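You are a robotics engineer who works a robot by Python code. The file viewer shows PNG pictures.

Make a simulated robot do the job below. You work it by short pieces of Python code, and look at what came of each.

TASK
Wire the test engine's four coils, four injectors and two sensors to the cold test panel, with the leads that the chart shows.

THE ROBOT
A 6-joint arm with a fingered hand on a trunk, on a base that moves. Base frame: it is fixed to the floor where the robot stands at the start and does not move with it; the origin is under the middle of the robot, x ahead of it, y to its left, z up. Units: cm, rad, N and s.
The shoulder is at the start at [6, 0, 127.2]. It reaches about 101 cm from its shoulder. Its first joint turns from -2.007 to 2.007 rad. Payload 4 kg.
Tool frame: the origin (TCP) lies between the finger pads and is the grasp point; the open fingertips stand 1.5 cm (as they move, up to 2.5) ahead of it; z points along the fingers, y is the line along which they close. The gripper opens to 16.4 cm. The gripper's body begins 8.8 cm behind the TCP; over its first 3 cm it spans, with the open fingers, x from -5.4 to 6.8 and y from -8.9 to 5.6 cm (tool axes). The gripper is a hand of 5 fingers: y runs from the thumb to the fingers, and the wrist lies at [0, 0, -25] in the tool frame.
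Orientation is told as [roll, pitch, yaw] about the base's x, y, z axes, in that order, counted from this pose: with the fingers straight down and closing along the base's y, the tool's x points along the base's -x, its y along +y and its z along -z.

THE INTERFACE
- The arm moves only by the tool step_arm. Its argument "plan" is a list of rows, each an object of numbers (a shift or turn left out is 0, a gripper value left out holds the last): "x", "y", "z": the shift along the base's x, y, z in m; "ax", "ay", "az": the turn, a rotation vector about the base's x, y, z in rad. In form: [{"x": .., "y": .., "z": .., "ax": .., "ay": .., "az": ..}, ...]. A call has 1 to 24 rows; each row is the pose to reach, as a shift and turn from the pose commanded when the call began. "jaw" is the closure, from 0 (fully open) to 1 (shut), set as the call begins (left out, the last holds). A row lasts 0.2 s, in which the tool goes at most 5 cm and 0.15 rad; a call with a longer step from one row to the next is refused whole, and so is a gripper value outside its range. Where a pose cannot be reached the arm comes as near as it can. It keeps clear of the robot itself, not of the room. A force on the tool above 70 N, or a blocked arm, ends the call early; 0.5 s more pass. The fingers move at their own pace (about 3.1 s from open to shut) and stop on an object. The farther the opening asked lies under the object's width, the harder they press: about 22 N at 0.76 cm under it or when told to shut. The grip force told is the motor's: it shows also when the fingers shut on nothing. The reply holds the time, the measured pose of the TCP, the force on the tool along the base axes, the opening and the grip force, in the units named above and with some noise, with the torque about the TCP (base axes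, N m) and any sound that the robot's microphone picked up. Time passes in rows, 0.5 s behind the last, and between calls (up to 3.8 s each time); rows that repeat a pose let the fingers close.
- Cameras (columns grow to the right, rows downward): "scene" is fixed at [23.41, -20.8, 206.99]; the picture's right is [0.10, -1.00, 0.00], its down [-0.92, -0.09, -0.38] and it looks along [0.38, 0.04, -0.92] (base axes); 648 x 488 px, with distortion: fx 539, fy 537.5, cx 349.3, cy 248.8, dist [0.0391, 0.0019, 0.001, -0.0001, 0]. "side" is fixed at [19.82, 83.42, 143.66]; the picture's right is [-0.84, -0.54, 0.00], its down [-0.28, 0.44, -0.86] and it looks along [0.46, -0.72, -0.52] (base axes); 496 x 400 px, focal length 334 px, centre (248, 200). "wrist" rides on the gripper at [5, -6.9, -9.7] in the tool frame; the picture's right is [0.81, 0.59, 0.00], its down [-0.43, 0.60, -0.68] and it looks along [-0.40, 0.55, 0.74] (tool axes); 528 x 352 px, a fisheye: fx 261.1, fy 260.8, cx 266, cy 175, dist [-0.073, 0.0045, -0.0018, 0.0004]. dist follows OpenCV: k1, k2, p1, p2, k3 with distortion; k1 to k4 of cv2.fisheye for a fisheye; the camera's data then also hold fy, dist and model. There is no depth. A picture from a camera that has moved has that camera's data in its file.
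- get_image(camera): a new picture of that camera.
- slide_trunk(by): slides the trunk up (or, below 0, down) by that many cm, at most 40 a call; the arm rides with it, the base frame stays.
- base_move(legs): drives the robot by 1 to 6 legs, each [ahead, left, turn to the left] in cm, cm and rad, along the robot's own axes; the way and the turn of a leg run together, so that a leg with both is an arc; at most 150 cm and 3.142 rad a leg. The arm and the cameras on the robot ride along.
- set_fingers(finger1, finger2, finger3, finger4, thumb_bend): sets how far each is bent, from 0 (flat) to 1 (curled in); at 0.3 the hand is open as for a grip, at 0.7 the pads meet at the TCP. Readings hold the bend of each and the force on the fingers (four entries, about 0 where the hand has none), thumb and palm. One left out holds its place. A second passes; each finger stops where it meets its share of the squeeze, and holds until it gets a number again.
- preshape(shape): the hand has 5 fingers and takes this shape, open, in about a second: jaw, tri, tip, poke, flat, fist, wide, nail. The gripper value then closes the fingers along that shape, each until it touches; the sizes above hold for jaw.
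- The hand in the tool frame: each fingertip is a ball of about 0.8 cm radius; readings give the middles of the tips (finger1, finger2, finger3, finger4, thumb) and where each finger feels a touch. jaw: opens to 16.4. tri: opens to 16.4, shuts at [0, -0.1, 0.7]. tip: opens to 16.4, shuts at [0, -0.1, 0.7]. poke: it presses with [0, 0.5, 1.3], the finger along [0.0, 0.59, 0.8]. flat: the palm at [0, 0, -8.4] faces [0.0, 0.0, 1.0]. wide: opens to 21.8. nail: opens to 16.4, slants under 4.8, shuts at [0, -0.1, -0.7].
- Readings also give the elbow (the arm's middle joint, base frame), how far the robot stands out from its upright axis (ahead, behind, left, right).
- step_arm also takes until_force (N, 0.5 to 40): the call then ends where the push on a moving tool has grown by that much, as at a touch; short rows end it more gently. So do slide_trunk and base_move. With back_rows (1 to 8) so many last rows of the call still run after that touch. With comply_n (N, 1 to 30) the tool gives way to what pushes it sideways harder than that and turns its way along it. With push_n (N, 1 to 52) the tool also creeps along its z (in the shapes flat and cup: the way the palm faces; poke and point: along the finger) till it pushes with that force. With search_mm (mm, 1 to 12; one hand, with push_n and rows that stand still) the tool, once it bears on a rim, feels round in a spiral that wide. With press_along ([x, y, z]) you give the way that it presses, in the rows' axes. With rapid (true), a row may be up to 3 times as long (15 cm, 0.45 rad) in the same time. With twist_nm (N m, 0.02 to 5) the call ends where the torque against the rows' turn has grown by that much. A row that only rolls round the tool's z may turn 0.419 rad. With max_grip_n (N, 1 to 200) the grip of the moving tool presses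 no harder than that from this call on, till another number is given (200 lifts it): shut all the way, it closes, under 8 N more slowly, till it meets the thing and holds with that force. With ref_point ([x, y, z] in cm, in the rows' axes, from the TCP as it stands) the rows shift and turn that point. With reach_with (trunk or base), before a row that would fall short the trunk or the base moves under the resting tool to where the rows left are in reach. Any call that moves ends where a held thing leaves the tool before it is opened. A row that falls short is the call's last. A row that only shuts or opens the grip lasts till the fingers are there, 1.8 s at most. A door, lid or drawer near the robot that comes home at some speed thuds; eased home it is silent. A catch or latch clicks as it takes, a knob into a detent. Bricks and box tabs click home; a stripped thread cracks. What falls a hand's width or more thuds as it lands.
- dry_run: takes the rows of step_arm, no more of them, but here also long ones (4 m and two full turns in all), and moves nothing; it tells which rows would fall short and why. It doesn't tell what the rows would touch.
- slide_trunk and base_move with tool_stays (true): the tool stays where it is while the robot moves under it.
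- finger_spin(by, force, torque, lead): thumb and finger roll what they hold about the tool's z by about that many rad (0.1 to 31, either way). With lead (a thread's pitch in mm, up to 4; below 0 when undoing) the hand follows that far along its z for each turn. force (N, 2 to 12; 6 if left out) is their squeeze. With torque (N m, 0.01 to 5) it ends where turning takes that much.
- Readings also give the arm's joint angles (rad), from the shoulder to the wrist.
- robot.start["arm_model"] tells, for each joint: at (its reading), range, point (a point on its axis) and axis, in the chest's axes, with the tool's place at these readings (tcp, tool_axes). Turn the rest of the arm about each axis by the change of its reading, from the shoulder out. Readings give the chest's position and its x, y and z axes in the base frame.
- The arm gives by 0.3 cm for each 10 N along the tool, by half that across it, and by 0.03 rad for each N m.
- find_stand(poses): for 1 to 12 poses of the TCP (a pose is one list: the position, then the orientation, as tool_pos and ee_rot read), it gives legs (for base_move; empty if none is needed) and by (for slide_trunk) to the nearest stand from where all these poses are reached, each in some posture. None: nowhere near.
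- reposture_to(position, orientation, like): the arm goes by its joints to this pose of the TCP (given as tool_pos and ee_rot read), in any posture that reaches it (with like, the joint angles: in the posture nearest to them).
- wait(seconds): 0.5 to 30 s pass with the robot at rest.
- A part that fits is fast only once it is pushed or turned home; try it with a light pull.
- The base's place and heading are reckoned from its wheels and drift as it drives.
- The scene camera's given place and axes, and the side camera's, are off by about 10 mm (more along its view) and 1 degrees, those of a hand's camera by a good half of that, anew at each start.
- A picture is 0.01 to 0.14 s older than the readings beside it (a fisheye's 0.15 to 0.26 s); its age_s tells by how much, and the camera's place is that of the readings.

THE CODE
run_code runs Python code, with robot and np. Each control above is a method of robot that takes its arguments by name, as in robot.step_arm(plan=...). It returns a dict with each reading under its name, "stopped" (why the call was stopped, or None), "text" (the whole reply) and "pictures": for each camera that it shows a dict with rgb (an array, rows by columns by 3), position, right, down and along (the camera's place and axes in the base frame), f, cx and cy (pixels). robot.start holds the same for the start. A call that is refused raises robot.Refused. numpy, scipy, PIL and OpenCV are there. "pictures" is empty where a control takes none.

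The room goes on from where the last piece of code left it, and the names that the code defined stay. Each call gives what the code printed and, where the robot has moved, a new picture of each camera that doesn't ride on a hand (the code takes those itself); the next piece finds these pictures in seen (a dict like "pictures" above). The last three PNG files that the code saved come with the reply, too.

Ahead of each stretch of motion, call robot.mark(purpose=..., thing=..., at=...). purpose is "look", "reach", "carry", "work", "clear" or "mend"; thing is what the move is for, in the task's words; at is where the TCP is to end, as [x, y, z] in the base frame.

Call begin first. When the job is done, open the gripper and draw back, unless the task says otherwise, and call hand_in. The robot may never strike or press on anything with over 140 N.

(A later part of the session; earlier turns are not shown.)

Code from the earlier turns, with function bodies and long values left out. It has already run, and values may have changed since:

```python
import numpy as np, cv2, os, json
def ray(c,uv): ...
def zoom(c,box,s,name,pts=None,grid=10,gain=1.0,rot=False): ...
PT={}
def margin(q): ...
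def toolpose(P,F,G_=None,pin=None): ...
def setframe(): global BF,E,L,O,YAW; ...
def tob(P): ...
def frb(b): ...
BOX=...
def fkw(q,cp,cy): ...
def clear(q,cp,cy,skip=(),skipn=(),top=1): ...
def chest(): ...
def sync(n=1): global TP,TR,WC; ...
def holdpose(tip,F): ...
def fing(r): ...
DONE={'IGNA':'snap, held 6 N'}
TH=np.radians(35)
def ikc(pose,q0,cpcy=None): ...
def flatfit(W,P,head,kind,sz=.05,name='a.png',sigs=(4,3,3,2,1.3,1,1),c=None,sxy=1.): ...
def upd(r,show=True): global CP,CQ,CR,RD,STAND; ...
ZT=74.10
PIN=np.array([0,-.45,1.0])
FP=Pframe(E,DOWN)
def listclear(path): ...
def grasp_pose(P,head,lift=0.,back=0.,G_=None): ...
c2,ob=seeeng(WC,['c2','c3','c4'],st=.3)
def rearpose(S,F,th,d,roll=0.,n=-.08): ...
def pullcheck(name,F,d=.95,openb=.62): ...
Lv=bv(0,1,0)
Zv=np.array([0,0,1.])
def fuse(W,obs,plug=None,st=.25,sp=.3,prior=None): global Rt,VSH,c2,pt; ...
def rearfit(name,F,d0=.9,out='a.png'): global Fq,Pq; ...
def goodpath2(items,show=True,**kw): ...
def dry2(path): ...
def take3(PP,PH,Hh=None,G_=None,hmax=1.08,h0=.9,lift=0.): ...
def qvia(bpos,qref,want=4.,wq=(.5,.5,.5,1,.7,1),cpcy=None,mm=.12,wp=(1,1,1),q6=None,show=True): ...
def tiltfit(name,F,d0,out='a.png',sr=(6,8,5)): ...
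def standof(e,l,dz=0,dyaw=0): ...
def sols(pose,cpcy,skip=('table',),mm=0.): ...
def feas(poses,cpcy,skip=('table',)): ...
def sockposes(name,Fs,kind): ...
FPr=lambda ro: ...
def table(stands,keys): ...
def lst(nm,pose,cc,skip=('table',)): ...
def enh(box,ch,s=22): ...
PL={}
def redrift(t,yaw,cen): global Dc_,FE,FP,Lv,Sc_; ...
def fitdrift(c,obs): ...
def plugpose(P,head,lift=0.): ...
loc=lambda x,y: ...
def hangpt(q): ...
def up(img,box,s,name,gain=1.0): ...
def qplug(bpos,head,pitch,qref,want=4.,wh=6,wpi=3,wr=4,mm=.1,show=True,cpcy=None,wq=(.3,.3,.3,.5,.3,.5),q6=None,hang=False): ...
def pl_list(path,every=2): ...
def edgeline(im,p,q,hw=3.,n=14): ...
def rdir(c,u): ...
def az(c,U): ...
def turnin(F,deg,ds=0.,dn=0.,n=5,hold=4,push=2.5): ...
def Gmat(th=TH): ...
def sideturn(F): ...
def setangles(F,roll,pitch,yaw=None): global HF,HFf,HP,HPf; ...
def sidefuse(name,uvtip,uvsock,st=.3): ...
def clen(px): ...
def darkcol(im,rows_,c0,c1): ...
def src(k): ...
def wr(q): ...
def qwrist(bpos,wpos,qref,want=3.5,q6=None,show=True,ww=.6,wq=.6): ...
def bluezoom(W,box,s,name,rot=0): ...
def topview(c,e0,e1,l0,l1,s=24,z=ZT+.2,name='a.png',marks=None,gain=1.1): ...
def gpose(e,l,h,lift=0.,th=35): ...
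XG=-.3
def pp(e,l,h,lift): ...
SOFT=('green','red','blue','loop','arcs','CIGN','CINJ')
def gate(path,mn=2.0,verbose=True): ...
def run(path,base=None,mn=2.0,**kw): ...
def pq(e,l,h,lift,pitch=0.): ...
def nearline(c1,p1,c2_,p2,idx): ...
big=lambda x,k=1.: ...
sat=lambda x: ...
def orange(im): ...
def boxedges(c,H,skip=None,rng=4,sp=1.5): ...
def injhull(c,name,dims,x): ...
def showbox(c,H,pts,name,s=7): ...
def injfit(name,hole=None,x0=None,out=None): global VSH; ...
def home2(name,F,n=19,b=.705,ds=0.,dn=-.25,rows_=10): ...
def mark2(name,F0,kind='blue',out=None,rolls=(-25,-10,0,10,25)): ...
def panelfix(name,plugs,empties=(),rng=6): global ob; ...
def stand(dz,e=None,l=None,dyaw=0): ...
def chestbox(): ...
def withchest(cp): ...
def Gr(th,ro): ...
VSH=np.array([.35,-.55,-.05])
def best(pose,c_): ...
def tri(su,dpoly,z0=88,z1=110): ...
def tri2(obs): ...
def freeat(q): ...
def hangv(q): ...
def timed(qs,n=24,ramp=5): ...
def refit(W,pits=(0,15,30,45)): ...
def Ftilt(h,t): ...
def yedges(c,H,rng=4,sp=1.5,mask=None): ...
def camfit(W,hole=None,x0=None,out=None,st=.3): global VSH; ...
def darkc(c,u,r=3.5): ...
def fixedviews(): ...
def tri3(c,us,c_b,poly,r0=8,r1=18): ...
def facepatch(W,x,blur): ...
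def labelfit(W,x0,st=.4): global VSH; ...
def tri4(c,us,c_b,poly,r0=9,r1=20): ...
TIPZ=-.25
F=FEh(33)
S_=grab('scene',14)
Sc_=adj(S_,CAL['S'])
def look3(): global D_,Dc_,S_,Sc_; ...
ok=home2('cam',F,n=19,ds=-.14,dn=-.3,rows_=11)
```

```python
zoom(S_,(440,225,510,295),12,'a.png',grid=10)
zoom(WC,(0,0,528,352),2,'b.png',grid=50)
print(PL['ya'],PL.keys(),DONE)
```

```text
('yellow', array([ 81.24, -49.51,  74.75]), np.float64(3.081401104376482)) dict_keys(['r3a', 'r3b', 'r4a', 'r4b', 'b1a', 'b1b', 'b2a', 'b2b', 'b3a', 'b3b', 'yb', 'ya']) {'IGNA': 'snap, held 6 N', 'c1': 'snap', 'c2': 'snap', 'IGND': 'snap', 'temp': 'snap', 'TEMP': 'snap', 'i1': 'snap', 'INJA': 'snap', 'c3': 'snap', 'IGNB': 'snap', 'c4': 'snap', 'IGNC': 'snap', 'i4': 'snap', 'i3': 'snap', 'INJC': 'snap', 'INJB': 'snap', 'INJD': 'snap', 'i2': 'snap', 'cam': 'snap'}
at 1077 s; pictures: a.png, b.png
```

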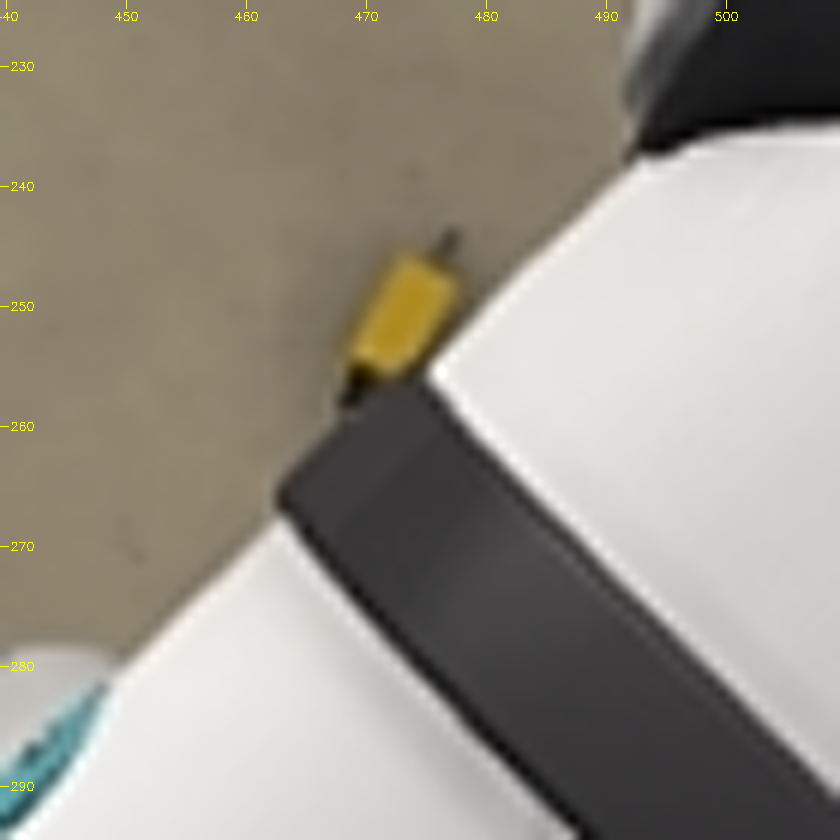

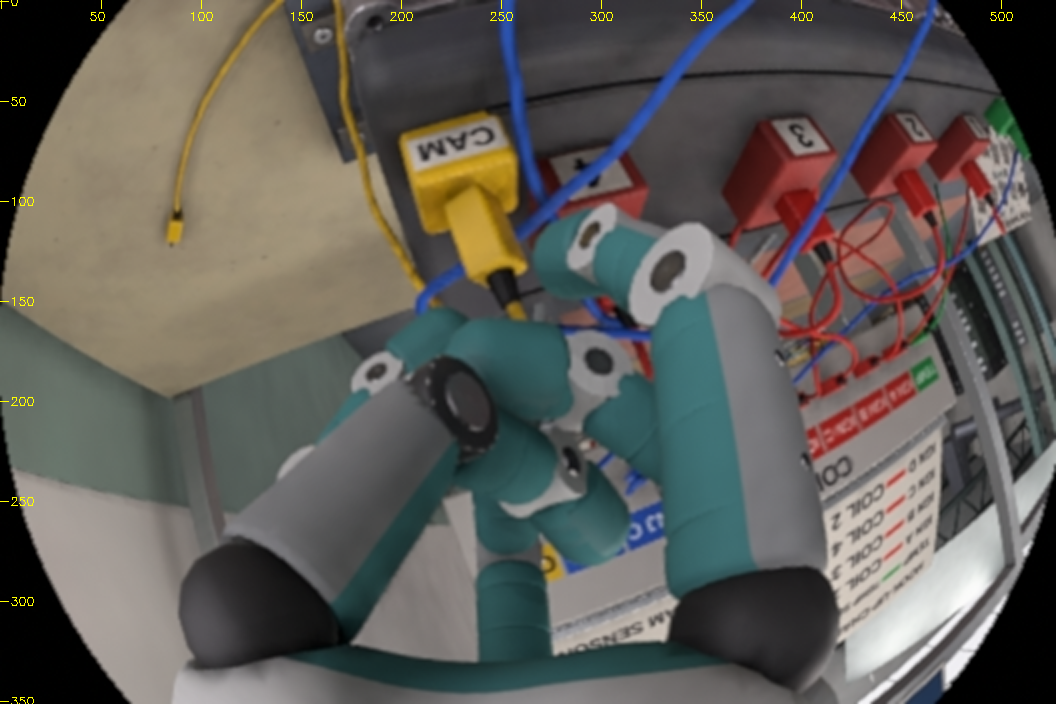

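```python
PP,PH=flatfit(None,PL['ya'][1],YAW-37,'yellow',c=Sc_,name='a.png')
print(np.degrees(TH),XG,PIN,TIPZ)
for dz in (0,-8,-15):
    c_=stand(dz)
    print('== dz',dz)
    for dh in (-20,-10,0,10,20):
        lst('dh %d'%dh,grasp_pose(PP,PH+dh),c_)
```

```text
flat: bench [-10.56 -44.08  74.75] head -37.4 (bench -51.1) moved [  0.12  -0.42   0.   -14.1 ] sd [0.07 0.05 0.05 1.31] cost 116
35.0 -0.3 [ 0.   -0.45  1.  ] -0.25
== dz 0
dh -20     0.87 [ 0.61  1.84  0.91 -1.9   0.36 -0.68] cl 1.1 sum -2.6 | 0.54 [ 0.61  1.84  0.91  1.24 -0.36  2.46] cl 1.1 sum 3.7
dh -10     0.53 [ 0.65  1.81  0.98 -2.34  0.32 -0.44] cl 2.2 sum -2.8 | 0.30 [ 0.65  1.81  0.98  0.81 -0.32  2.7 ] cl 2.2 sum 3.5
dh 0       0.08 [ 0.71  1.8   1.02 -2.79  0.3  -0.19] cl 3.0 sum -3.0 | 0.05 [ 0.71  1.8   1.02  0.35 -0.3   2.95] cl 3.0 sum 3.3
dh 10      
dh 20      0.27 [0.81 1.8  1.01 2.59 0.31 0.3 ] cl 6.0 sum 2.9 | 0.16 [ 0.81  1.8   1.01 -0.55 -0.31 -2.84] cl 6.0 sum -3.4
== dz -8
dh -20     0.82 [ 0.61  1.57  1.24 -2.05  0.39 -0.53] cl 1.3 sum -2.6 | 0.39 [ 0.61  1.57  1.24  1.09 -0.39  2.61] cl 1.3 sum 3.7
dh -10     0.42 [ 0.65  1.55  1.3  -2.44  0.36 -0.33] cl 2.4 sum -2.8 | 0.19 [ 0.65  1.55  1.3   0.7  -0.36  2.81] cl 2.4 sum 3.5
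dh 0       0.03 [ 0.71  1.54  1.33 -2.84  0.35 -0.14] cl 3.3 sum -3.0 | 0.00 [ 0.71  1.54  1.33  0.31 -0.35  3.  ] cl 3.3 sum 3.3
dh 10      
dh 20      0.20 [0.81 1.55 1.32 2.67 0.35 0.22] cl 6.1 sum 2.9 | 0.08 [ 0.81  1.55  1.32 -0.48 -0.35 -2.92] cl 6.1 sum -3.4
== dz -15
dh -20     0.81 [ 0.61  1.37  1.44 -2.05  0.39 -0.52] cl 1.3 sum -2.6 | 0.38 [ 0.61  1.37  1.44  1.09 -0.39  2.62] cl 1.3 sum 3.7
dh -10     0.42 [ 0.65  1.36  1.49 -2.44  0.36 -0.33] cl 2.4 sum -2.8 | 0.19 [ 0.65  1.36  1.49  0.7  -0.36  2.81] cl 2.4 sum 3.5
dh 0       0.03 [ 0.71  1.35  1.52 -2.83  0.34 -0.15] cl 3.3 sum -3.0 | 0.01 [ 0.71  1.35  1.52  0.31 -0.34  3.  ] cl 3.3 sum 3.3
dh 10      
dh 20      0.20 [0.81 1.35 1.51 2.66 0.35 0.22] cl 6.1 sum 2.9 | 0.08 [ 0.81  1.35  1.51 -0.48 -0.35 -2.92] cl 6.1 sum -3.4
at 1077 s; pictures: a.png
```

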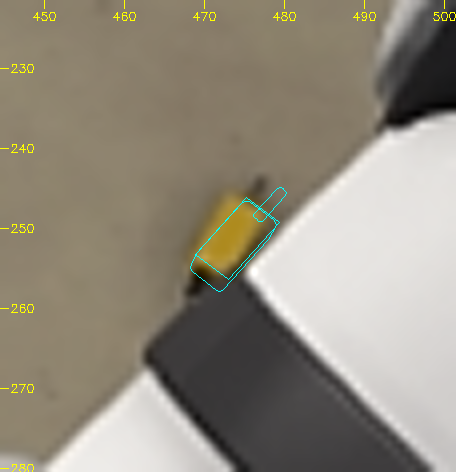

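```python
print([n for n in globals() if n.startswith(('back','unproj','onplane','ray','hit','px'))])
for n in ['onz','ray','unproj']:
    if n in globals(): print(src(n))
fuse(WC,{},st=.1)
P2,H2=flatfit(None,frb([-10.6,-43.6,74.75]),YAW-37,'yellow',c=c2,name='a.png',sigs=(3,2,1.3,1,1))
zoom(WC,(70,80,110,130),16,'b.png',grid=5)
```

```text
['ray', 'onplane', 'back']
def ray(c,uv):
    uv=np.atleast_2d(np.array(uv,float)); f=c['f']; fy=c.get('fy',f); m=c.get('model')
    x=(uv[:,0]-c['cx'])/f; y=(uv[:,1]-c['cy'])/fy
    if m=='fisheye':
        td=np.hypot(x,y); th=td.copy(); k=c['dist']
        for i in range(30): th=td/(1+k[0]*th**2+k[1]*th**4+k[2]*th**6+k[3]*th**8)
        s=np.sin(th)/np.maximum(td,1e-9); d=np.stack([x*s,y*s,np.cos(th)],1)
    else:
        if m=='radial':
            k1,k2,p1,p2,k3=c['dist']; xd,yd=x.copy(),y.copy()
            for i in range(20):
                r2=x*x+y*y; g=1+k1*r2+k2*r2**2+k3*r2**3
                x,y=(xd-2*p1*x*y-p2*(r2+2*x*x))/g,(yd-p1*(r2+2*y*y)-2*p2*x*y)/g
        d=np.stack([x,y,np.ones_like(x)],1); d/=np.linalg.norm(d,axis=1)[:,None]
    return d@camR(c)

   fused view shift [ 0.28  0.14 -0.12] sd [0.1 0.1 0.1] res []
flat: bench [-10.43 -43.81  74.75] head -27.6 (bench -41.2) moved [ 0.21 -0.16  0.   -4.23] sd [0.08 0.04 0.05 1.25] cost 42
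at 1077 s; pictures: a.png, b.png
```

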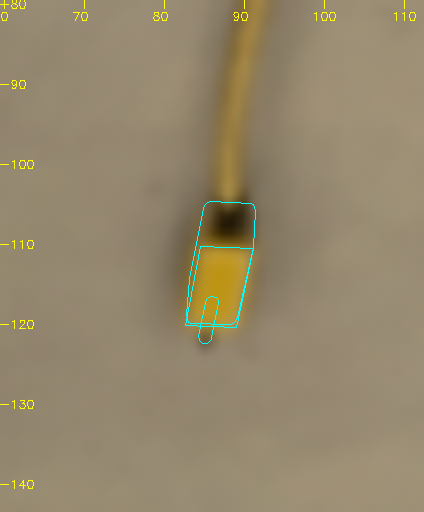

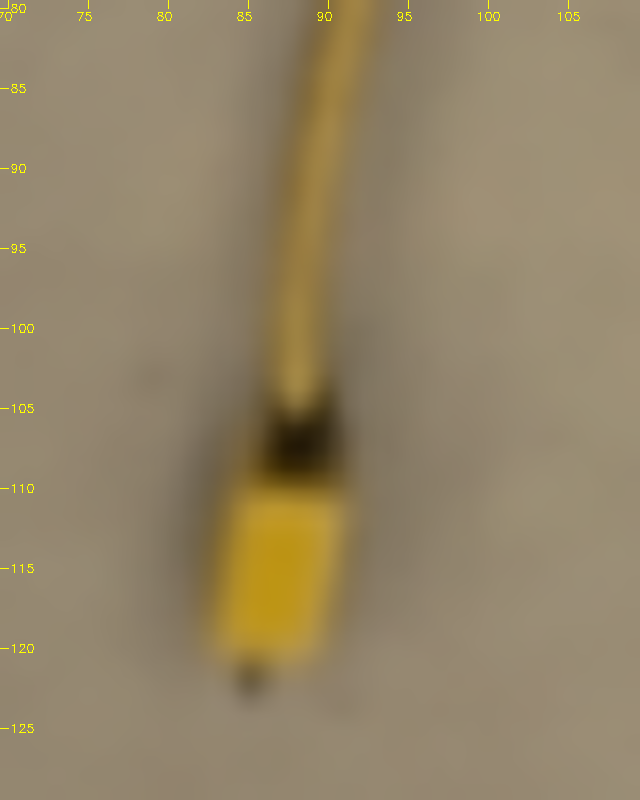

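```python
def onz_(c,uv,z):
    d=ray(c,uv)[0]; p=np.array(c['position']); return p+d*(z-p[2])/d[2]
a=onz_(Sc_,(477.2,243.8),ZT+.65); b=onz_(Sc_,(468.2,258.0),ZT+.65); print(tob(a),tob(b),np.degrees(np.arctan2(*(tob(a)-tob(b))[[1,0]])),np.linalg.norm(a-b))
a=onz_(c2,(85.1,122.3),ZT+.65); b=onz_(c2,(88.1,104.5),ZT+.65); print(tob(a),tob(b),np.degrees(np.arctan2(*(tob(a)-tob(b))[[1,0]])),np.linalg.norm(a-b))
PP=frb([-10.5,-43.7,74.75]); PH=YAW-39
for dz in (0,-10):
    c_=stand(dz)
    print('== dz',dz)
    for th in (30,35,42):
      for ro in (-8,0,8):
        for dh in (0,8):
            lst('%d %d %d'%(th,ro,dh),grasp_pose(PP,PH+dh,G_=Gr(th,ro)),c_)
```

```text
[ -8.32 -45.61  74.75] [-11.93 -42.28  74.75] -42.731077393045034 4.90839459203366
[ -8.29 -45.66  74.75] [-12.11 -42.52  74.75] -39.50115473714074 4.948461761222833
== dz 0
30 -8 0    0.69 [0.82 1.79 0.98 2.17 0.24 0.89] cl 6.4 sum 3.1 | 0.75 [ 0.82  1.79  0.98 -0.97 -0.24 -2.25] cl 6.4 sum -3.2
30 -8 8    0.90 [0.86 1.81 0.93 1.81 0.28 1.1 ] cl 5.7 sum 2.9 | 0.90 [ 0.86  1.81  0.93 -1.33 -0.28 -2.04] cl 5.7 sum -3.4
30 0 0     -0.02 [0.76 1.78 1.01 2.88 0.17 0.18] cl 5.9 sum 3.1 | 0.04 [ 0.76  1.78  1.01 -0.26 -0.17 -2.96] cl 5.9 sum -3.2
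30 0 8     0.48 [0.8  1.78 0.99 2.39 0.19 0.51] cl 6.8 sum 2.9 | 0.38 [ 0.8   1.78  0.99 -0.75 -0.19 -2.63] cl 6.8 sum -3.4
30 8 0     0.49 [ 0.7   1.78  1.01  0.55 -0.21  2.51] cl 4.0 sum 3.1 | 0.27 [ 0.7   1.78  1.01 -2.59  0.21 -0.63] cl 4.0 sum -3.2
30 8 8     0.19 [ 0.74  1.78  1.02  0.08 -0.19  2.81] cl 5.0 sum 2.9
35 -8 0    0.37 [0.82 1.8  1.01 2.5  0.34 0.57] cl 6.0 sum 3.1 | 0.43 [ 0.82  1.8   1.01 -0.64 -0.34 -2.57] cl 6.0 sum -3.2
35 -8 8    0.71 [0.86 1.82 0.97 2.15 0.36 0.76] cl 5.5 sum 2.9 | 0.62 [ 0.86  1.82  0.97 -0.99 -0.36 -2.38] cl 5.5 sum -3.4
35 0 0     -0.05 [ 0.77  1.79  1.04 -0.18 -0.3  -3.05] cl 4.4 sum -3.2
35 0 8     0.25 [0.81 1.8  1.02 2.61 0.31 0.28] cl 5.7 sum 2.9 | 0.14 [ 0.81  1.8   1.02 -0.53 -0.31 -2.86] cl 5.7 sum -3.4
35 8 0     0.02 [ 0.71  1.8   1.04 -2.84  0.33 -0.4 ] cl 2.6 sum -3.2 | 0.26 [ 0.71  1.8   1.04  0.3  -0.33  2.75] cl 2.6 sum 3.0
35 8 8     0.08 [ 0.75  1.79  1.04 -0.04 -0.32  2.92] cl 3.8 sum 2.9
42 -8 0    0.17 [0.83 1.84 1.03 2.7  0.49 0.38] cl 3.7 sum 3.1 | 0.24 [ 0.83  1.84  1.03 -0.45 -0.49 -2.76] cl 3.7 sum -3.2
42 -8 8    0.46 [0.87 1.85 0.99 2.4  0.5  0.51] cl 5.0 sum 2.9 | 0.37 [ 0.87  1.85  0.99 -0.74 -0.5  -2.64] cl 5.0 sum -3.4
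42 0 0     
42 0 8     0.15 [0.82 1.84 1.03 2.72 0.48 0.17] cl 3.8 sum 2.9 | 0.03 [ 0.82  1.84  1.03 -0.43 -0.48 -2.98] cl 3.8 sum -3.4
42 8 0     0.13 [ 0.71  1.83  1.05  0.16 -0.49  2.87] cl 0.5 sum 3.0
42 8 8     0.03 [ 0.77  1.83  1.06 -0.12 -0.49  2.98] cl 1.9 sum 2.9
== dz -10
30 -8 0    0.53 [0.82 1.48 1.34 2.33 0.27 0.73] cl 7.7 sum 3.1 | 0.59 [ 0.82  1.48  1.34 -0.81 -0.27 -2.41] cl 7.7 sum -3.2
30 -8 8    0.87 [0.85 1.49 1.31 1.99 0.3  0.91] cl 7.7 sum 2.9 | 0.77 [ 0.85  1.49  1.31 -1.15 -0.3  -2.23] cl 7.7 sum -3.4
30 0 0     -0.02 [ 0.76  1.47  1.36 -0.2  -0.22 -3.02] cl 6.0 sum -3.2
30 0 8     0.33 [0.8  1.47 1.35 2.53 0.23 0.36] cl 7.1 sum 2.9 | 0.22 [ 0.8   1.47  1.35 -0.61 -0.23 -2.78] cl 7.1 sum -3.4
30 8 0     0.39 [ 0.7   1.47  1.37  0.45 -0.25  2.61] cl 4.4 sum 3.1 | 0.17 [ 0.7   1.47  1.37 -2.69  0.25 -0.53] cl 4.4 sum -3.2
30 8 8     0.17 [ 0.74  1.47  1.37  0.07 -0.24  2.83] cl 5.3 sum 2.9
35 -8 0    0.28 [0.82 1.49 1.38 2.58 0.38 0.48] cl 6.0 sum 3.1 | 0.34 [ 0.82  1.49  1.38 -0.56 -0.38 -2.66] cl 6.0 sum -3.2
35 -8 8    0.59 [0.86 1.5  1.35 2.28 0.4  0.63] cl 7.6 sum 2.9 | 0.49 [ 0.86  1.5   1.35 -0.87 -0.4  -2.52] cl 7.6 sum -3.4
35 0 0     
35 0 8     0.18 [0.81 1.49 1.39 2.68 0.36 0.21] cl 5.7 sum 2.9 | 0.07 [ 0.81  1.49  1.39 -0.46 -0.36 -2.93] cl 5.7 sum -3.4
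35 8 0     -0.02 [ 0.71  1.49  1.4  -2.88  0.38 -0.35] cl 2.8 sum -3.2 | 0.21 [ 0.71  1.49  1.4   0.26 -0.38  2.79] cl 2.8 sum 3.1
35 8 8     0.09 [ 0.75  1.49  1.41 -0.03 -0.37  2.91] cl 3.8 sum 2.9
42 -8 0    0.12 [0.83 1.53 1.41 2.74 0.55 0.32] cl 3.8 sum 3.1 | 0.18 [ 0.83  1.53  1.41 -0.4  -0.55 -2.82] cl 3.8 sum -3.2
42 -8 8    0.38 [0.87 1.53 1.38 2.48 0.55 0.42] cl 5.8 sum 2.9 | 0.28 [ 0.87  1.53  1.38 -0.66 -0.55 -2.72] cl 5.8 sum -3.4
42 0 0     
42 0 8     0.10 [0.82 1.52 1.41 2.76 0.53 0.12] cl 3.8 sum 2.9 | -0.02 [ 0.82  1.52  1.41 -0.38 -0.53 -3.03] cl 3.9 sum -3.4
42 8 0     0.11 [ 0.71  1.52  1.43  0.15 -0.55  2.89] cl 0.4 sum 3.0
42 8 8     0.04 [ 0.77  1.52  1.43 -0.1  -0.55  2.96] cl 1.9 sum 2.9
at 1077 s; pictures: none, as the robot has not moved
```

```python
PH=YAW-41
Sx=PT['CAM']; print(tob(Sx), (FP.T@np.array([E,Lv,Zv]).T).round(2))
for dz in (0,):
    c_=stand(dz)
    for ro in (-24,-16,-8,0,8,16):
        Fx=FPr(ro)
        print('== dz',dz,'hand roll at panel',ro)
        lst('hold',toolpose(Sx-FP[:,0]*(2.72+.3),Fx,Gr(33,0),PIN),c_)
        for th in (46,52): lst('rear%d'%th,rearpose(Sx,Fx,th,3.8),c_)
```

```text
[ -0.   -23.15 105.  ] [[ 1. -0.  0.]
 [ 0. -1.  0.]
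 [ 0.  0. -1.]]
== dz 0 hand roll at panel -24
hold       0.01 [ 0.35  0.92  2.   -2.85  0.48 -0.79] cl -0.4 sum -3.6 | 0.57 [ 0.35  0.92  2.    0.29 -0.48  2.36] cl -0.4 sum 2.6
rear46     0.41 [ 0.43  0.98  2.07 -0.07 -0.79  2.6 ] cl -0.3 sum 2.5
rear52     0.37 [ 0.47  1.03  2.07 -0.18 -0.93  2.64] cl -0.3 sum 2.5
== dz 0 hand roll at panel -16
hold       0.34 [ 0.41  0.9   1.98 -0.02 -0.37  2.67] cl -0.1 sum 2.6
rear46     -0.02 [ 0.48  0.96  2.05  2.88  0.72 -0.34] cl -0.2 sum 2.5 | 0.20 [ 0.48  0.96  2.05 -0.26 -0.72  2.81] cl -0.2 sum 2.5
rear52     0.05 [ 0.52  1.01  2.05  2.81  0.87 -0.32] cl -0.2 sum 2.5 | 0.18 [ 0.52  1.01  2.05 -0.33 -0.87  2.82] cl -0.2 sum 2.5
== dz 0 hand roll at panel -8
hold       0.22 [0.47 0.9  1.95 2.65 0.31 0.  ] cl 0.3 sum 2.6
rear46     0.21 [ 0.54  0.96  2.03  2.66  0.67 -0.09] cl 0.2 sum 2.6 | -0.05 [ 0.54  0.96  2.03 -0.49 -0.67  3.05] cl 0.2 sum 2.6
rear52     0.23 [ 0.57  1.01  2.03  2.64  0.82 -0.11] cl 0.2 sum 2.5 | -0.03 [ 0.57  1.01  2.03 -0.51 -0.82  3.03] cl 0.2 sum 2.5
== dz 0 hand roll at panel 0
hold       0.66 [0.52 0.91 1.9  2.12 0.33 0.54] cl 0.8 sum 2.7 | 0.40 [ 0.52  0.91  1.9  -1.02 -0.33 -2.6 ] cl 0.8 sum -3.6
rear46     0.45 [0.59 0.96 1.99 2.42 0.65 0.18] cl 0.7 sum 2.6 | 0.04 [ 0.59  0.96  1.99 -0.73 -0.65 -2.97] cl 0.7 sum -3.7
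rear52     0.41 [0.61 1.01 2.   2.45 0.8  0.11] cl 0.6 sum 2.6 | -0.03 [ 0.61  1.01  2.   -0.69 -0.8  -3.03] cl 0.6 sum -3.7
== dz 0 hand roll at panel 8
hold       0.72 [0.58 0.93 1.85 1.74 0.42 0.94] cl 1.3 sum 2.7 | 0.72 [ 0.58  0.93  1.85 -1.4  -0.42 -2.21] cl 1.3 sum -3.6
rear46     0.62 [0.63 0.98 1.94 2.18 0.67 0.44] cl 1.2 sum 2.6 | 0.30 [ 0.63  0.98  1.94 -0.96 -0.67 -2.7 ] cl 1.2 sum -3.7
rear52     0.59 [0.65 1.02 1.96 2.27 0.8  0.33] cl 1.1 sum 2.6 | 0.19 [ 0.65  1.02  1.96 -0.87 -0.8  -2.81] cl 1.1 sum -3.7
== dz 0 hand roll at panel 16
hold       0.79 [0.63 0.97 1.78 1.51 0.53 1.19] cl 1.4 sum 2.7 | 0.79 [ 0.63  0.97  1.78 -1.63 -0.53 -1.95] cl 1.4 sum -3.6
rear46     0.68 [0.68 1.01 1.89 1.98 0.72 0.69] cl 1.4 sum 2.7 | 0.55 [ 0.68  1.01  1.89 -1.16 -0.72 -2.45] cl 1.4 sum -3.6
rear52     0.58 [0.69 1.05 1.91 2.1  0.83 0.55] cl 1.4 sum 2.7 | 0.41 [ 0.69  1.05  1.91 -1.04 -0.83 -2.59] cl 1.4 sum -3.6
at 1077 s; pictures: none, as the robot has not moved
```

```python
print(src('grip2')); print(SOFT, [k for k in BOX if k.startswith(SOFT)][:60])
GG=Gr(33,-8)
qG=ikc(grasp_pose(PP,PH+2,3.5,1.5,GG),[.82,1.79,.98,-.8,-.28,-2.4]); print(qG.round(2),clear(qG,*chest()))
qg0=ikc(grasp_pose(PP,PH+2,0,0,GG),qG); print(qg0.round(2),clear(qg0,*chest(),top=3))
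q1=ikc((TP-F[:,2]*3.5+Zv*2,TR),CQ); print(q1.round(2),tob(fkw(q1,*chest())[0]))
q2=qvia((-29,-33,103),q1*.7+qG*.3,q6=-.3,want=5)
q3=qvia((-19,-41,92),q1*.25+qG*.75,q6=-.28,want=6)
path=goodpath2([q1,q2,q3,qG]); listclear(path)
```

```text
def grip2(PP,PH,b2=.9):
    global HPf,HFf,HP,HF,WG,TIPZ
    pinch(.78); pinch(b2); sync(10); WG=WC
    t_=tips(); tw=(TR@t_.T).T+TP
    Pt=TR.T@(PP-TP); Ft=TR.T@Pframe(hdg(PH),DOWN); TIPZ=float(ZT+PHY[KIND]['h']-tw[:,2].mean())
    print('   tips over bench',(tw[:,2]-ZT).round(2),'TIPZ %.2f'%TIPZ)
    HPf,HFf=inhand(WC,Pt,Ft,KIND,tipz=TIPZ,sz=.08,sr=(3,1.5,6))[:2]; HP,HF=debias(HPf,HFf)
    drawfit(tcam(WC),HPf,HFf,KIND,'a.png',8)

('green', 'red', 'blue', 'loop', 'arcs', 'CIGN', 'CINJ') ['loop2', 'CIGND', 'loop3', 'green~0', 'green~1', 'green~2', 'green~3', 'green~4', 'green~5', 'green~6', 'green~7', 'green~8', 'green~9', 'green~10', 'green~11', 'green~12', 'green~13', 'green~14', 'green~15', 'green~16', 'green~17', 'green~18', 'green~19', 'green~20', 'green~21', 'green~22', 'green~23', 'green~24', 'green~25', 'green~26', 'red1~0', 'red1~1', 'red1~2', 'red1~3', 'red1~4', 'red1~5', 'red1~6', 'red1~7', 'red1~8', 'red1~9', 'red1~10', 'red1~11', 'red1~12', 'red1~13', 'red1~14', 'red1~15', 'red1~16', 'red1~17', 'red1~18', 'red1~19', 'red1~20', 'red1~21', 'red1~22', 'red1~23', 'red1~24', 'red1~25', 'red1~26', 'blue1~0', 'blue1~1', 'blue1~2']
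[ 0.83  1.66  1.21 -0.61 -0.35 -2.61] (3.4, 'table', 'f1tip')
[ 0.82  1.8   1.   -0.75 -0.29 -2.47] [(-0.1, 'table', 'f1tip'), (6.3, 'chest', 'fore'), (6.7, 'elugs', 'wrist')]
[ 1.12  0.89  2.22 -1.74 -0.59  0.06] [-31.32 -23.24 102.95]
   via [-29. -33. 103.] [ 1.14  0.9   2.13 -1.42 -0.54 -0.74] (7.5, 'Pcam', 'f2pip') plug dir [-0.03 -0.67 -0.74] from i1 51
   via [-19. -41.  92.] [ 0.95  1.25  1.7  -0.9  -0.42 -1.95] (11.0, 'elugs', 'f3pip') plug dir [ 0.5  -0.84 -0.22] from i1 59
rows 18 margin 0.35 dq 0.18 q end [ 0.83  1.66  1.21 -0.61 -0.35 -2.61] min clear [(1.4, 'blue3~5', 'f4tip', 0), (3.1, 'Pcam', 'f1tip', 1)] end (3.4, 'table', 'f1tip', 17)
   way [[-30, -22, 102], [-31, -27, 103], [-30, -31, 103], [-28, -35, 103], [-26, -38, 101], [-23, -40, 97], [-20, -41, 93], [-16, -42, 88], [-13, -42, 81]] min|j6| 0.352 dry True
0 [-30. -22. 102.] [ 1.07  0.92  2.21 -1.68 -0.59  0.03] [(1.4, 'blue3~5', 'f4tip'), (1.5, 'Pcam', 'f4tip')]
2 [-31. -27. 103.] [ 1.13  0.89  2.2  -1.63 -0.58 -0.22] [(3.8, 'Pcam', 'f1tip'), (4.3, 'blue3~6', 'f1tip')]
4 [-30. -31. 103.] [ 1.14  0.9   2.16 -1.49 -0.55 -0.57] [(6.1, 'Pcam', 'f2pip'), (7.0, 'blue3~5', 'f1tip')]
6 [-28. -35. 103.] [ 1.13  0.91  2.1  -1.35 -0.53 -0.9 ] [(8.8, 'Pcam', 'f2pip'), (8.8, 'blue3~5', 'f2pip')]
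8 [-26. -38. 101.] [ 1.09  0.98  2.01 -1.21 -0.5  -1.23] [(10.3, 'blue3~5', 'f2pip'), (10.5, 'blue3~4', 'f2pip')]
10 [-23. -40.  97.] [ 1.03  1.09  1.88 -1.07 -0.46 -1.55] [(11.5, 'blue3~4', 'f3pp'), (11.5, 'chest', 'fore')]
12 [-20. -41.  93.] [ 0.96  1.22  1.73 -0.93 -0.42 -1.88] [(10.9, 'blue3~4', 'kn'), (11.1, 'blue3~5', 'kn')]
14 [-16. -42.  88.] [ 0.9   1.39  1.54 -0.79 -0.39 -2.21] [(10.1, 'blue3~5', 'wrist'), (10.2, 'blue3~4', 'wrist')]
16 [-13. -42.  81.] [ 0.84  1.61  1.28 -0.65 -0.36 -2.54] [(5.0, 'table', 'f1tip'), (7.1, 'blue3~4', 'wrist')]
at 1077 s; pictures: scene, side
```

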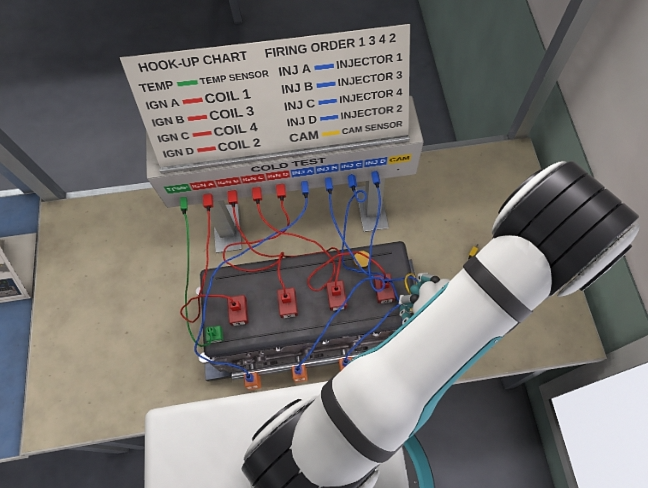

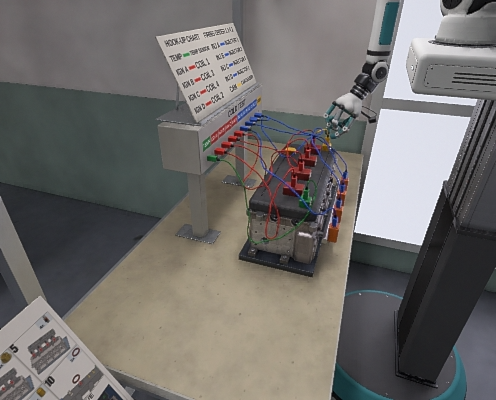

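```python
GG=Gr(33,-2); Hh=PH+8
qG=ikc(grasp_pose(PP,Hh,3.5,1.5,GG),qG); print(qG.round(2),margin(qG).min())
qg0=ikc(grasp_pose(PP,Hh,0,0,GG),qG); print(qg0.round(2),margin(qg0).min(),clear(qg0,*chest(),top=3))
q2=qvia((-29,-33,103),q1*.7+qG*.3,q6=-.3,want=5)
q3=qvia((-19,-41,92),q1*.25+qG*.75,q6=-.28,want=6)
path=goodpath2([q1,q2,q3,qG])
if path is not None and margin(qg0).min()>.15 and margin(qG).min()>.1:
    robot.mark(purpose='reach',thing='yellow lead: free plug',at=path[-1][0].round(1).tolist())
    r=run(path); fing(r); sync(8)
    PP,PH=flatfit(WC,PP,PH,'yellow')
    zoom(WC,(0,0,528,352),2,'b.png',grid=50)
```

```text
[ 0.82  1.66  1.22 -0.52 -0.33 -2.83] 0.16946653681705337
[ 0.81  1.79  1.01 -0.64 -0.27 -2.7 ] 0.2995664850326816 [(0.1, 'table', 'f1tip'), (6.4, 'elugs', 'wrist'), (6.6, 'chest', 'fore')]
   via [-29. -33. 103.] [ 1.14  0.89  2.14 -1.39 -0.53 -0.81] (7.5, 'Pcam', 'f2pip') plug dir [-0.01 -0.7  -0.72] from i1 51
   via [-19. -41.  92.] [ 0.94  1.25  1.71 -0.84 -0.4  -2.11] (10.8, 'elugs', 'f3pip') plug dir [ 0.56 -0.81 -0.19] from i1 59
rows 19 margin 0.17 dq 0.18 q end [ 0.82  1.66  1.22 -0.52 -0.33 -2.83] min clear [(1.4, 'blue3~5', 'f4tip', 0), (3.1, 'Pcam', 'f1tip', 1)] end (3.6, 'table', 'f1tip', 18)
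   way [[-30, -22, 102], [-31, -26, 103], [-30, -30, 103], [-29, -34, 103], [-27, -37, 102], [-24, -39, 99], [-21, -40, 95], [-18, -42, 90], [-15, -42, 84], [-13, -42, 79]] min|j6| 0.328 dry True
   gate (4.1, (6.1, 'chest', 'wrist'), 0)
t=1081.0 q [ 0.82  1.64  1.23 -0.54 -0.33 -2.82] stop:  ['stops so far: 1']
   err [-0.02 -0.28  0.35] [ 0.13  0.06 -0.08] bench [-12.88 -42.51  79.36]
   bend 0.63 0.63 f1 [ 2.1  -0.68  1.05] f4 [-2.1  -0.71  0.86] forces [0.1, 0.0, 0.1, 0.0, 0.1, 0.1] F bench [ 0.4 -0.1 -0.4]
flat: bench [-10.92 -44.07  74.73] head -24.7 (bench -38.4) moved [-0.32 -0.46 -0.02  2.62] sd [0.02 0.02 0.05 0.7 ] cost 26
at 1081 s; pictures: scene, side, a.png, b.png
```

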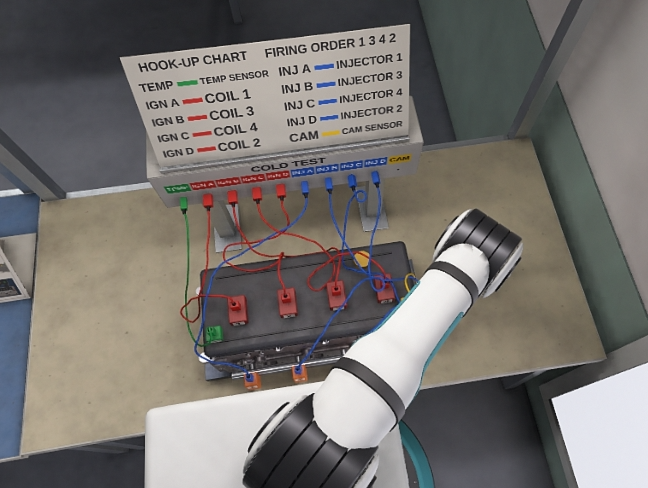

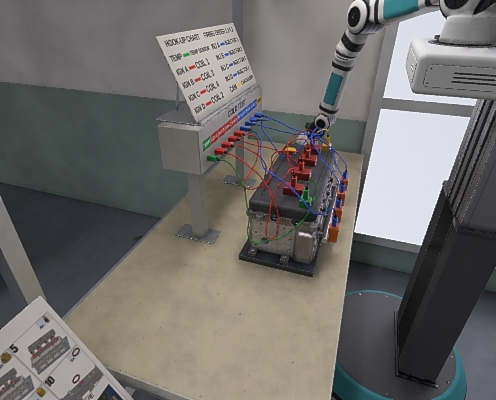

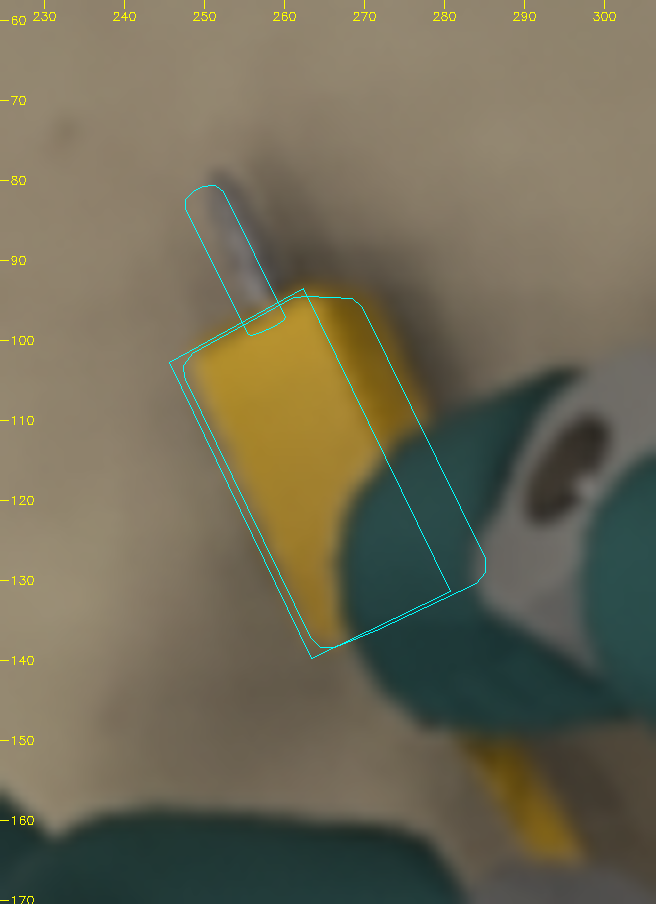

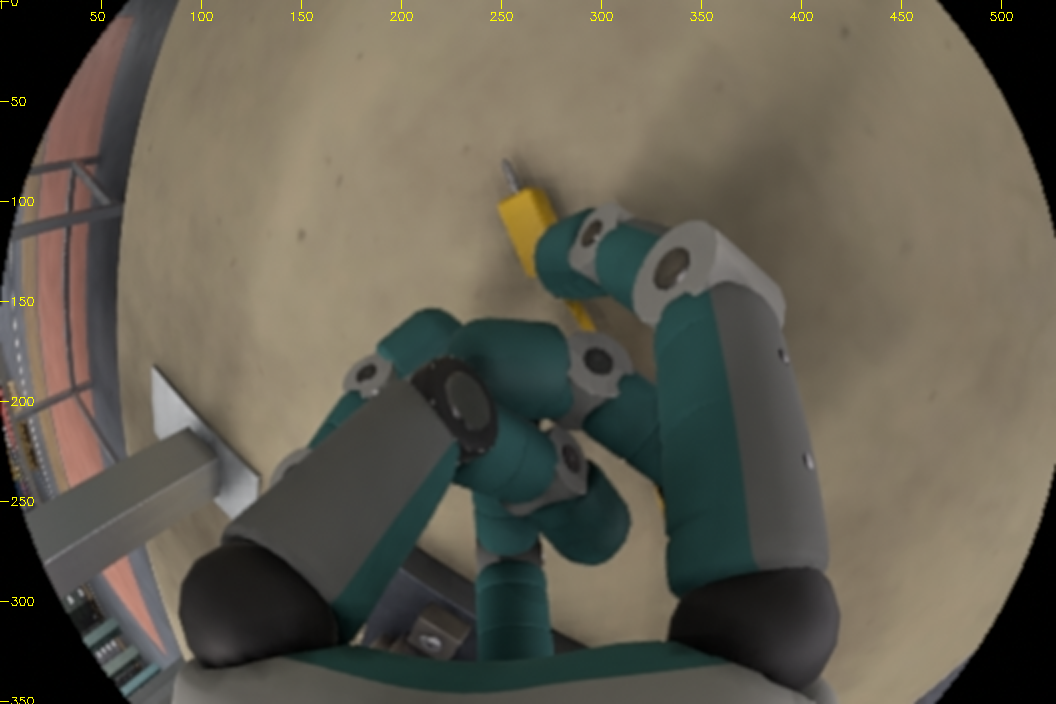

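```python
Hh=YAW-33
robot.mark(purpose='reach',thing='yellow lead: free plug',at=grasp_pose(PP,Hh,0,0,GG)[0].round(1).tolist())
PP,PH=take3(PP,PH,Hh,G_=GG)
zoom(WC,(200,70,300,170),9,'b.png',gain=1.3)
```

```text
gate (4.0, (6.0, 'table', 'kn'), 4)
t=1082.7 q [ 0.81  1.79  1.01 -0.64 -0.27 -2.72] stop:  ['stops so far: 1']
   err [-0.01  0.2  -0.24] [-0.32 -0.06  0.34] bench [-11.91 -43.23  75.27]
   bend 0.63 0.63 f1 [ 2.1  -0.68  1.05] f4 [-2.1  -0.71  0.86] forces [0.1, 0.1, 0.1, 0.0, 0.0, 0.0] F bench [ 0.2 -0.6  0.5]
flat: bench [-10.95 -44.21  74.75] head -27.7 (bench -41.3) moved [-0.   -0.14  0.   -2.95] sd [0.02 0.02 0.04 0.36] cost 35
   tips in plug frame [[0.08, 1.79, 0.05], [-0.64, -2.34, -0.25]] over bench [0.6 0.9]
t=1083.7 q [ 0.81  1.79  1.01 -0.64 -0.28 -2.72] stop:  ['touch: [[0.73, -0.33, 0.51], -, -, [-0.69, -0.21, 0.41], -]', 'stops so far: 1']
   bend 0.69 0.69 f1 [ 1.23 -0.26  0.73] f4 [-1.26 -0.3   0.67] forces [6.0, 0.0, 0.0, 5.9, 0.1, 0.1] F bench [ 0.2 -0.   0.2]
t=1084.6 q [ 0.81  1.79  1.01 -0.64 -0.28 -2.72] stop:  ['touch: [[0.65, -0.19, 0.56], -, -, [-0.71, -0.22, 0.37], -]', 'stops so far: 1']
   bend 0.69 0.69 f1 [ 1.23 -0.26  0.73] f4 [-1.29 -0.16  0.68] forces [7.0, 0.0, 0.0, 7.1, 0.0, 0.0] F bench [ 0.3 -0.1  0.4]
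   tips over bench [0.69 0.75] TIPZ -0.07
in hand: shift [ 0.15  0.12 -0.07] roll,pitch,yaw [-3.6  2.   7.6] sd [0.01, 0.04, 0.07, 1.36, 1.11, 0.76] cost 32 co [-0.06, 0.0] tips [[-0.31, 1.17, 0.01], [-0.75, -1.31, -0.14]]
at 1085 s; pictures: scene, side, a.png, b.png
```

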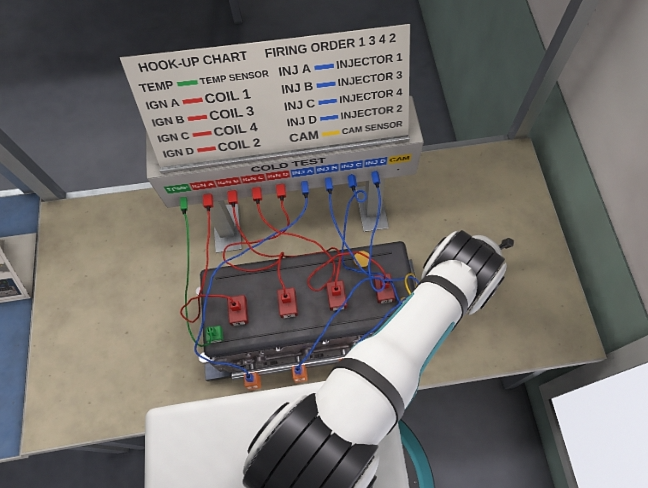

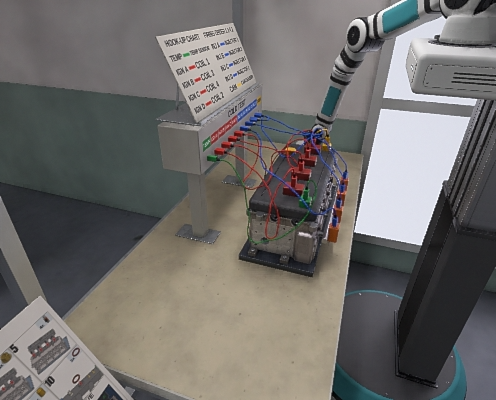

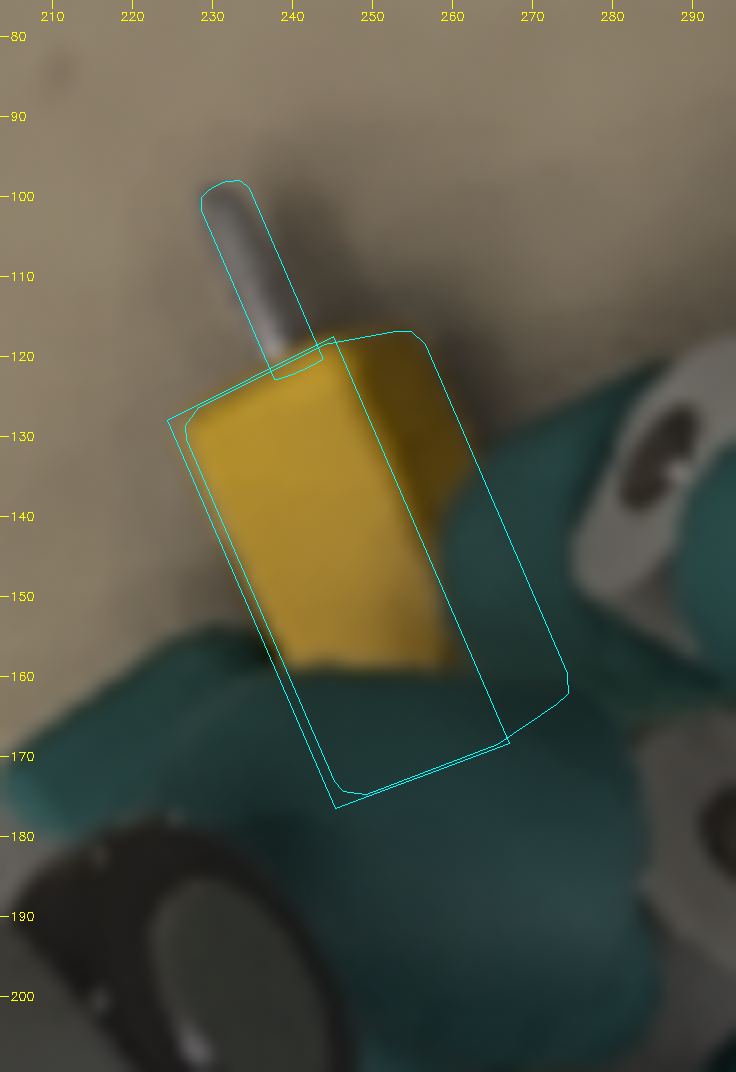

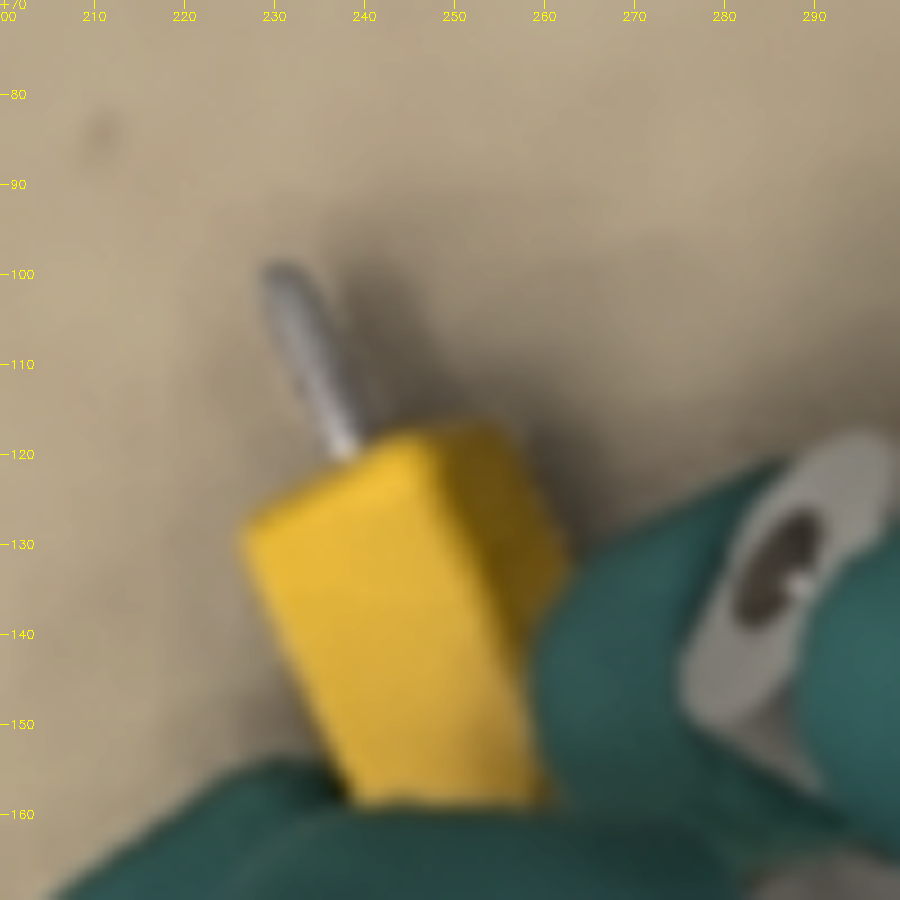

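```python
S=PT['CAM']; cc=chest()
for ro in (4,8,12):
    Fx=FPr(ro); print('ro',ro)
    lst('hold',holdpose(S-Fx[:,0]*2.2,Fx),cc); lst('in',holdpose(S+Fx[:,0]*.8,Fx),cc)
    for ro2 in (ro+4,): lst('rear',rearpose(S,FPr(ro2),52,4.05),cc)
F=FPr(8)
qH=ikc(holdpose(S-F[:,0]*2.2,F),[.58,.93,1.85,-1.4,-.42,-2.21]); print(qH.round(2),clear(qH,*cc,top=4))
q1=ikc((TP+Zv*4.5,TR),CQ); print(q1.round(2),margin(q1).min())
q1=qplug((-12.3,-42,80),-33,4,CQ,q6=-.25,want=4,mm=.15)
q2=qplug((-12.5,-37,91),-18,8,CQ*.55+qH*.45,q6=-.25,want=5,mm=.2)
q3=qplug((-10.5,-28.5,102),-5,4,CQ*.15+qH*.85,q6=-.25,want=4,mm=.2)
path=goodpath2([q1,q2,q3,qH]); pl_list(path,1)
```

```text
ro 4
hold       0.71 [0.63 0.93 1.86 1.61 0.49 0.89] cl 1.2 sum 2.5 | 0.71 [ 0.63  0.93  1.86 -1.53 -0.49 -2.25] cl 1.2 sum -3.8
in         0.79 [0.59 0.96 1.77 1.54 0.47 1.  ] cl 0.8 sum 2.5 | 0.79 [ 0.59  0.96  1.77 -1.6  -0.47 -2.14] cl 0.8 sum -3.7
rear       0.59 [0.66 1.02 1.96 2.27 0.81 0.33] cl 1.1 sum 2.6 | 0.19 [ 0.66  1.02  1.96 -0.87 -0.81 -2.81] cl 1.1 sum -3.7
ro 8
hold       0.74 [0.65 0.95 1.82 1.51 0.55 1.  ] cl 1.2 sum 2.5 | 0.74 [ 0.65  0.95  1.82 -1.63 -0.55 -2.14] cl 1.2 sum -3.8
in         0.83 [0.62 0.99 1.74 1.46 0.54 1.1 ] cl 0.8 sum 2.6 | 0.83 [ 0.62  0.99  1.74 -1.69 -0.54 -2.04] cl 0.8 sum -3.7
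rear       0.60 [0.68 1.03 1.93 2.18 0.82 0.44] cl 1.4 sum 2.6 | 0.30 [ 0.68  1.03  1.93 -0.96 -0.82 -2.7 ] cl 1.4 sum -3.7
ro 12
hold       0.78 [0.68 0.98 1.79 1.43 0.61 1.09] cl 1.3 sum 2.5 | 0.78 [ 0.68  0.98  1.79 -1.71 -0.61 -2.05] cl 1.3 sum -3.8
in         0.81 [0.64 1.01 1.7  1.39 0.61 1.19] cl 0.8 sum 2.6 | 0.81 [ 0.64  1.01  1.7  -1.75 -0.61 -1.95] cl 0.8 sum -3.7
rear       0.58 [0.69 1.05 1.91 2.1  0.83 0.55] cl 1.4 sum 2.6 | 0.41 [ 0.69  1.05  1.91 -1.04 -0.83 -2.59] cl 1.4 sum -3.6
[ 0.65  0.95  1.82 -1.63 -0.55 -2.14] [(1.2, 'PINJD', 'f4tip'), (2.0, 'CINJD', 'f4tip'), (2.2, 'arcs', 'f4dip'), (3.8, 'panel', 'f1tip')]
[ 0.82  1.65  1.19 -0.58 -0.3  -2.79] 0.2161383296991244
   via [-12.3 -42.   80. ] [ 0.86  1.66  1.22 -0.75 -0.44 -2.76] (4.7, 'table', 'f1tip') head -33 pitch 4 roll 0 hang [-17.4 -38.6  79.4]
   via [-12.5 -37.   91. ] [ 0.88  1.34  1.61 -0.98 -0.58 -2.8 ] (7.7, 'elugs', 'f3pip') head -18 pitch 7 roll -1 hang [-18.3 -35.1  90.3]
   via [-10.5 -28.5 102. ] [ 0.75  1.01  1.88 -1.28 -0.51 -2.58] (5.7, 'arcs', 'f4pip') head -5 pitch 2 roll -1 hang [-16.7 -27.9 101.4]
rows 11 margin 0.20 dq 0.23 q end [ 0.65  0.95  1.82 -1.63 -0.55 -2.14] min clear [(1.2, 'PINJD', 'f4tip', 10), (2.0, 'table', 'f1tip', 0)] end (1.2, 'PINJD', 'f4tip', 10)
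   way [[-12, -43, 77], [-12, -42, 81], [-12, -40, 85], [-12, -38, 88], [-13, -37, 92], [-13, -35, 95], [-12, -32, 98], [-11, -30, 101], [-9, -27, 103], [-7, -25, 105], [-6, -23, 106]] min|j6| 0.357 dry True
0 [-12. -43.  77.] [ 0.84  1.74  1.1  -0.7  -0.36 -2.74] h -37 p 2 r 1 [(2.0, 'table', 'f1tip'), (6.8, 'chest', 'fore')]
1 [-12. -42.  81.] [ 0.86  1.63  1.26 -0.78 -0.46 -2.77] h -31 p 4 r -0 [(5.7, 'table', 'f1tip'), (7.4, 'blue3~4', 'wrist')]
2 [-12. -40.  85.] [ 0.87  1.53  1.4  -0.85 -0.52 -2.78] h -26 p 6 r -1 [(7.3, 'blue3~5', 'wrist'), (7.4, 'blue3~4', 'wrist')]
3 [-12. -38.  88.] [ 0.88  1.43  1.52 -0.93 -0.57 -2.79] h -22 p 7 r -1 [(8.0, 'elugs', 'kn'), (8.2, 'blue3~4', 'wrist')]
4 [-13. -37.  92.] [ 0.88  1.32  1.63 -1.01 -0.58 -2.8 ] h -17 p 7 r -1 [(7.7, 'elugs', 'f3pip'), (8.4, 'engine', 'f4pip')]
5 [-13. -35.  95.] [ 0.86  1.22  1.72 -1.08 -0.56 -2.77] h -13 p 5 r -0 [(7.4, 'elugs', 'f3pip'), (7.7, 'engine', 'f3pip')]
6 [-12. -32.  98.] [ 0.82  1.12  1.81 -1.14 -0.53 -2.71] h -10 p 4 r -0 [(6.7, 'blue3~4', 'kn'), (6.8, 'blue3~3', 'kn')]
7 [-11. -30. 101.] [ 0.78  1.04  1.87 -1.23 -0.51 -2.63] h -7 p 2 r -1 [(6.8, 'arcs', 'f4pip'), (7.0, 'blue3~3', 'f3pp')]
8 [ -9. -27. 103.] [ 0.73  0.99  1.87 -1.37 -0.51 -2.49] h -3 p 2 r -2 [(4.5, 'arcs', 'f4pip'), (4.8, 'CINJD', 'f4dip')]
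9 [ -7. -25. 105.] [ 0.68  0.96  1.85 -1.54 -0.53 -2.26] h -1 p 1 r -6 [(2.3, 'PINJD', 'f4dip'), (2.7, 'arcs', 'f4pip')]
10 [ -6. -23. 106.] [ 0.65  0.95  1.82 -1.63 -0.55 -2.14] h -0 p 0 r -8 [(1.2, 'PINJD', 'f4tip'), (2.0, 'CINJD', 'f4tip')]
at 1085 s; pictures: scene, side
```

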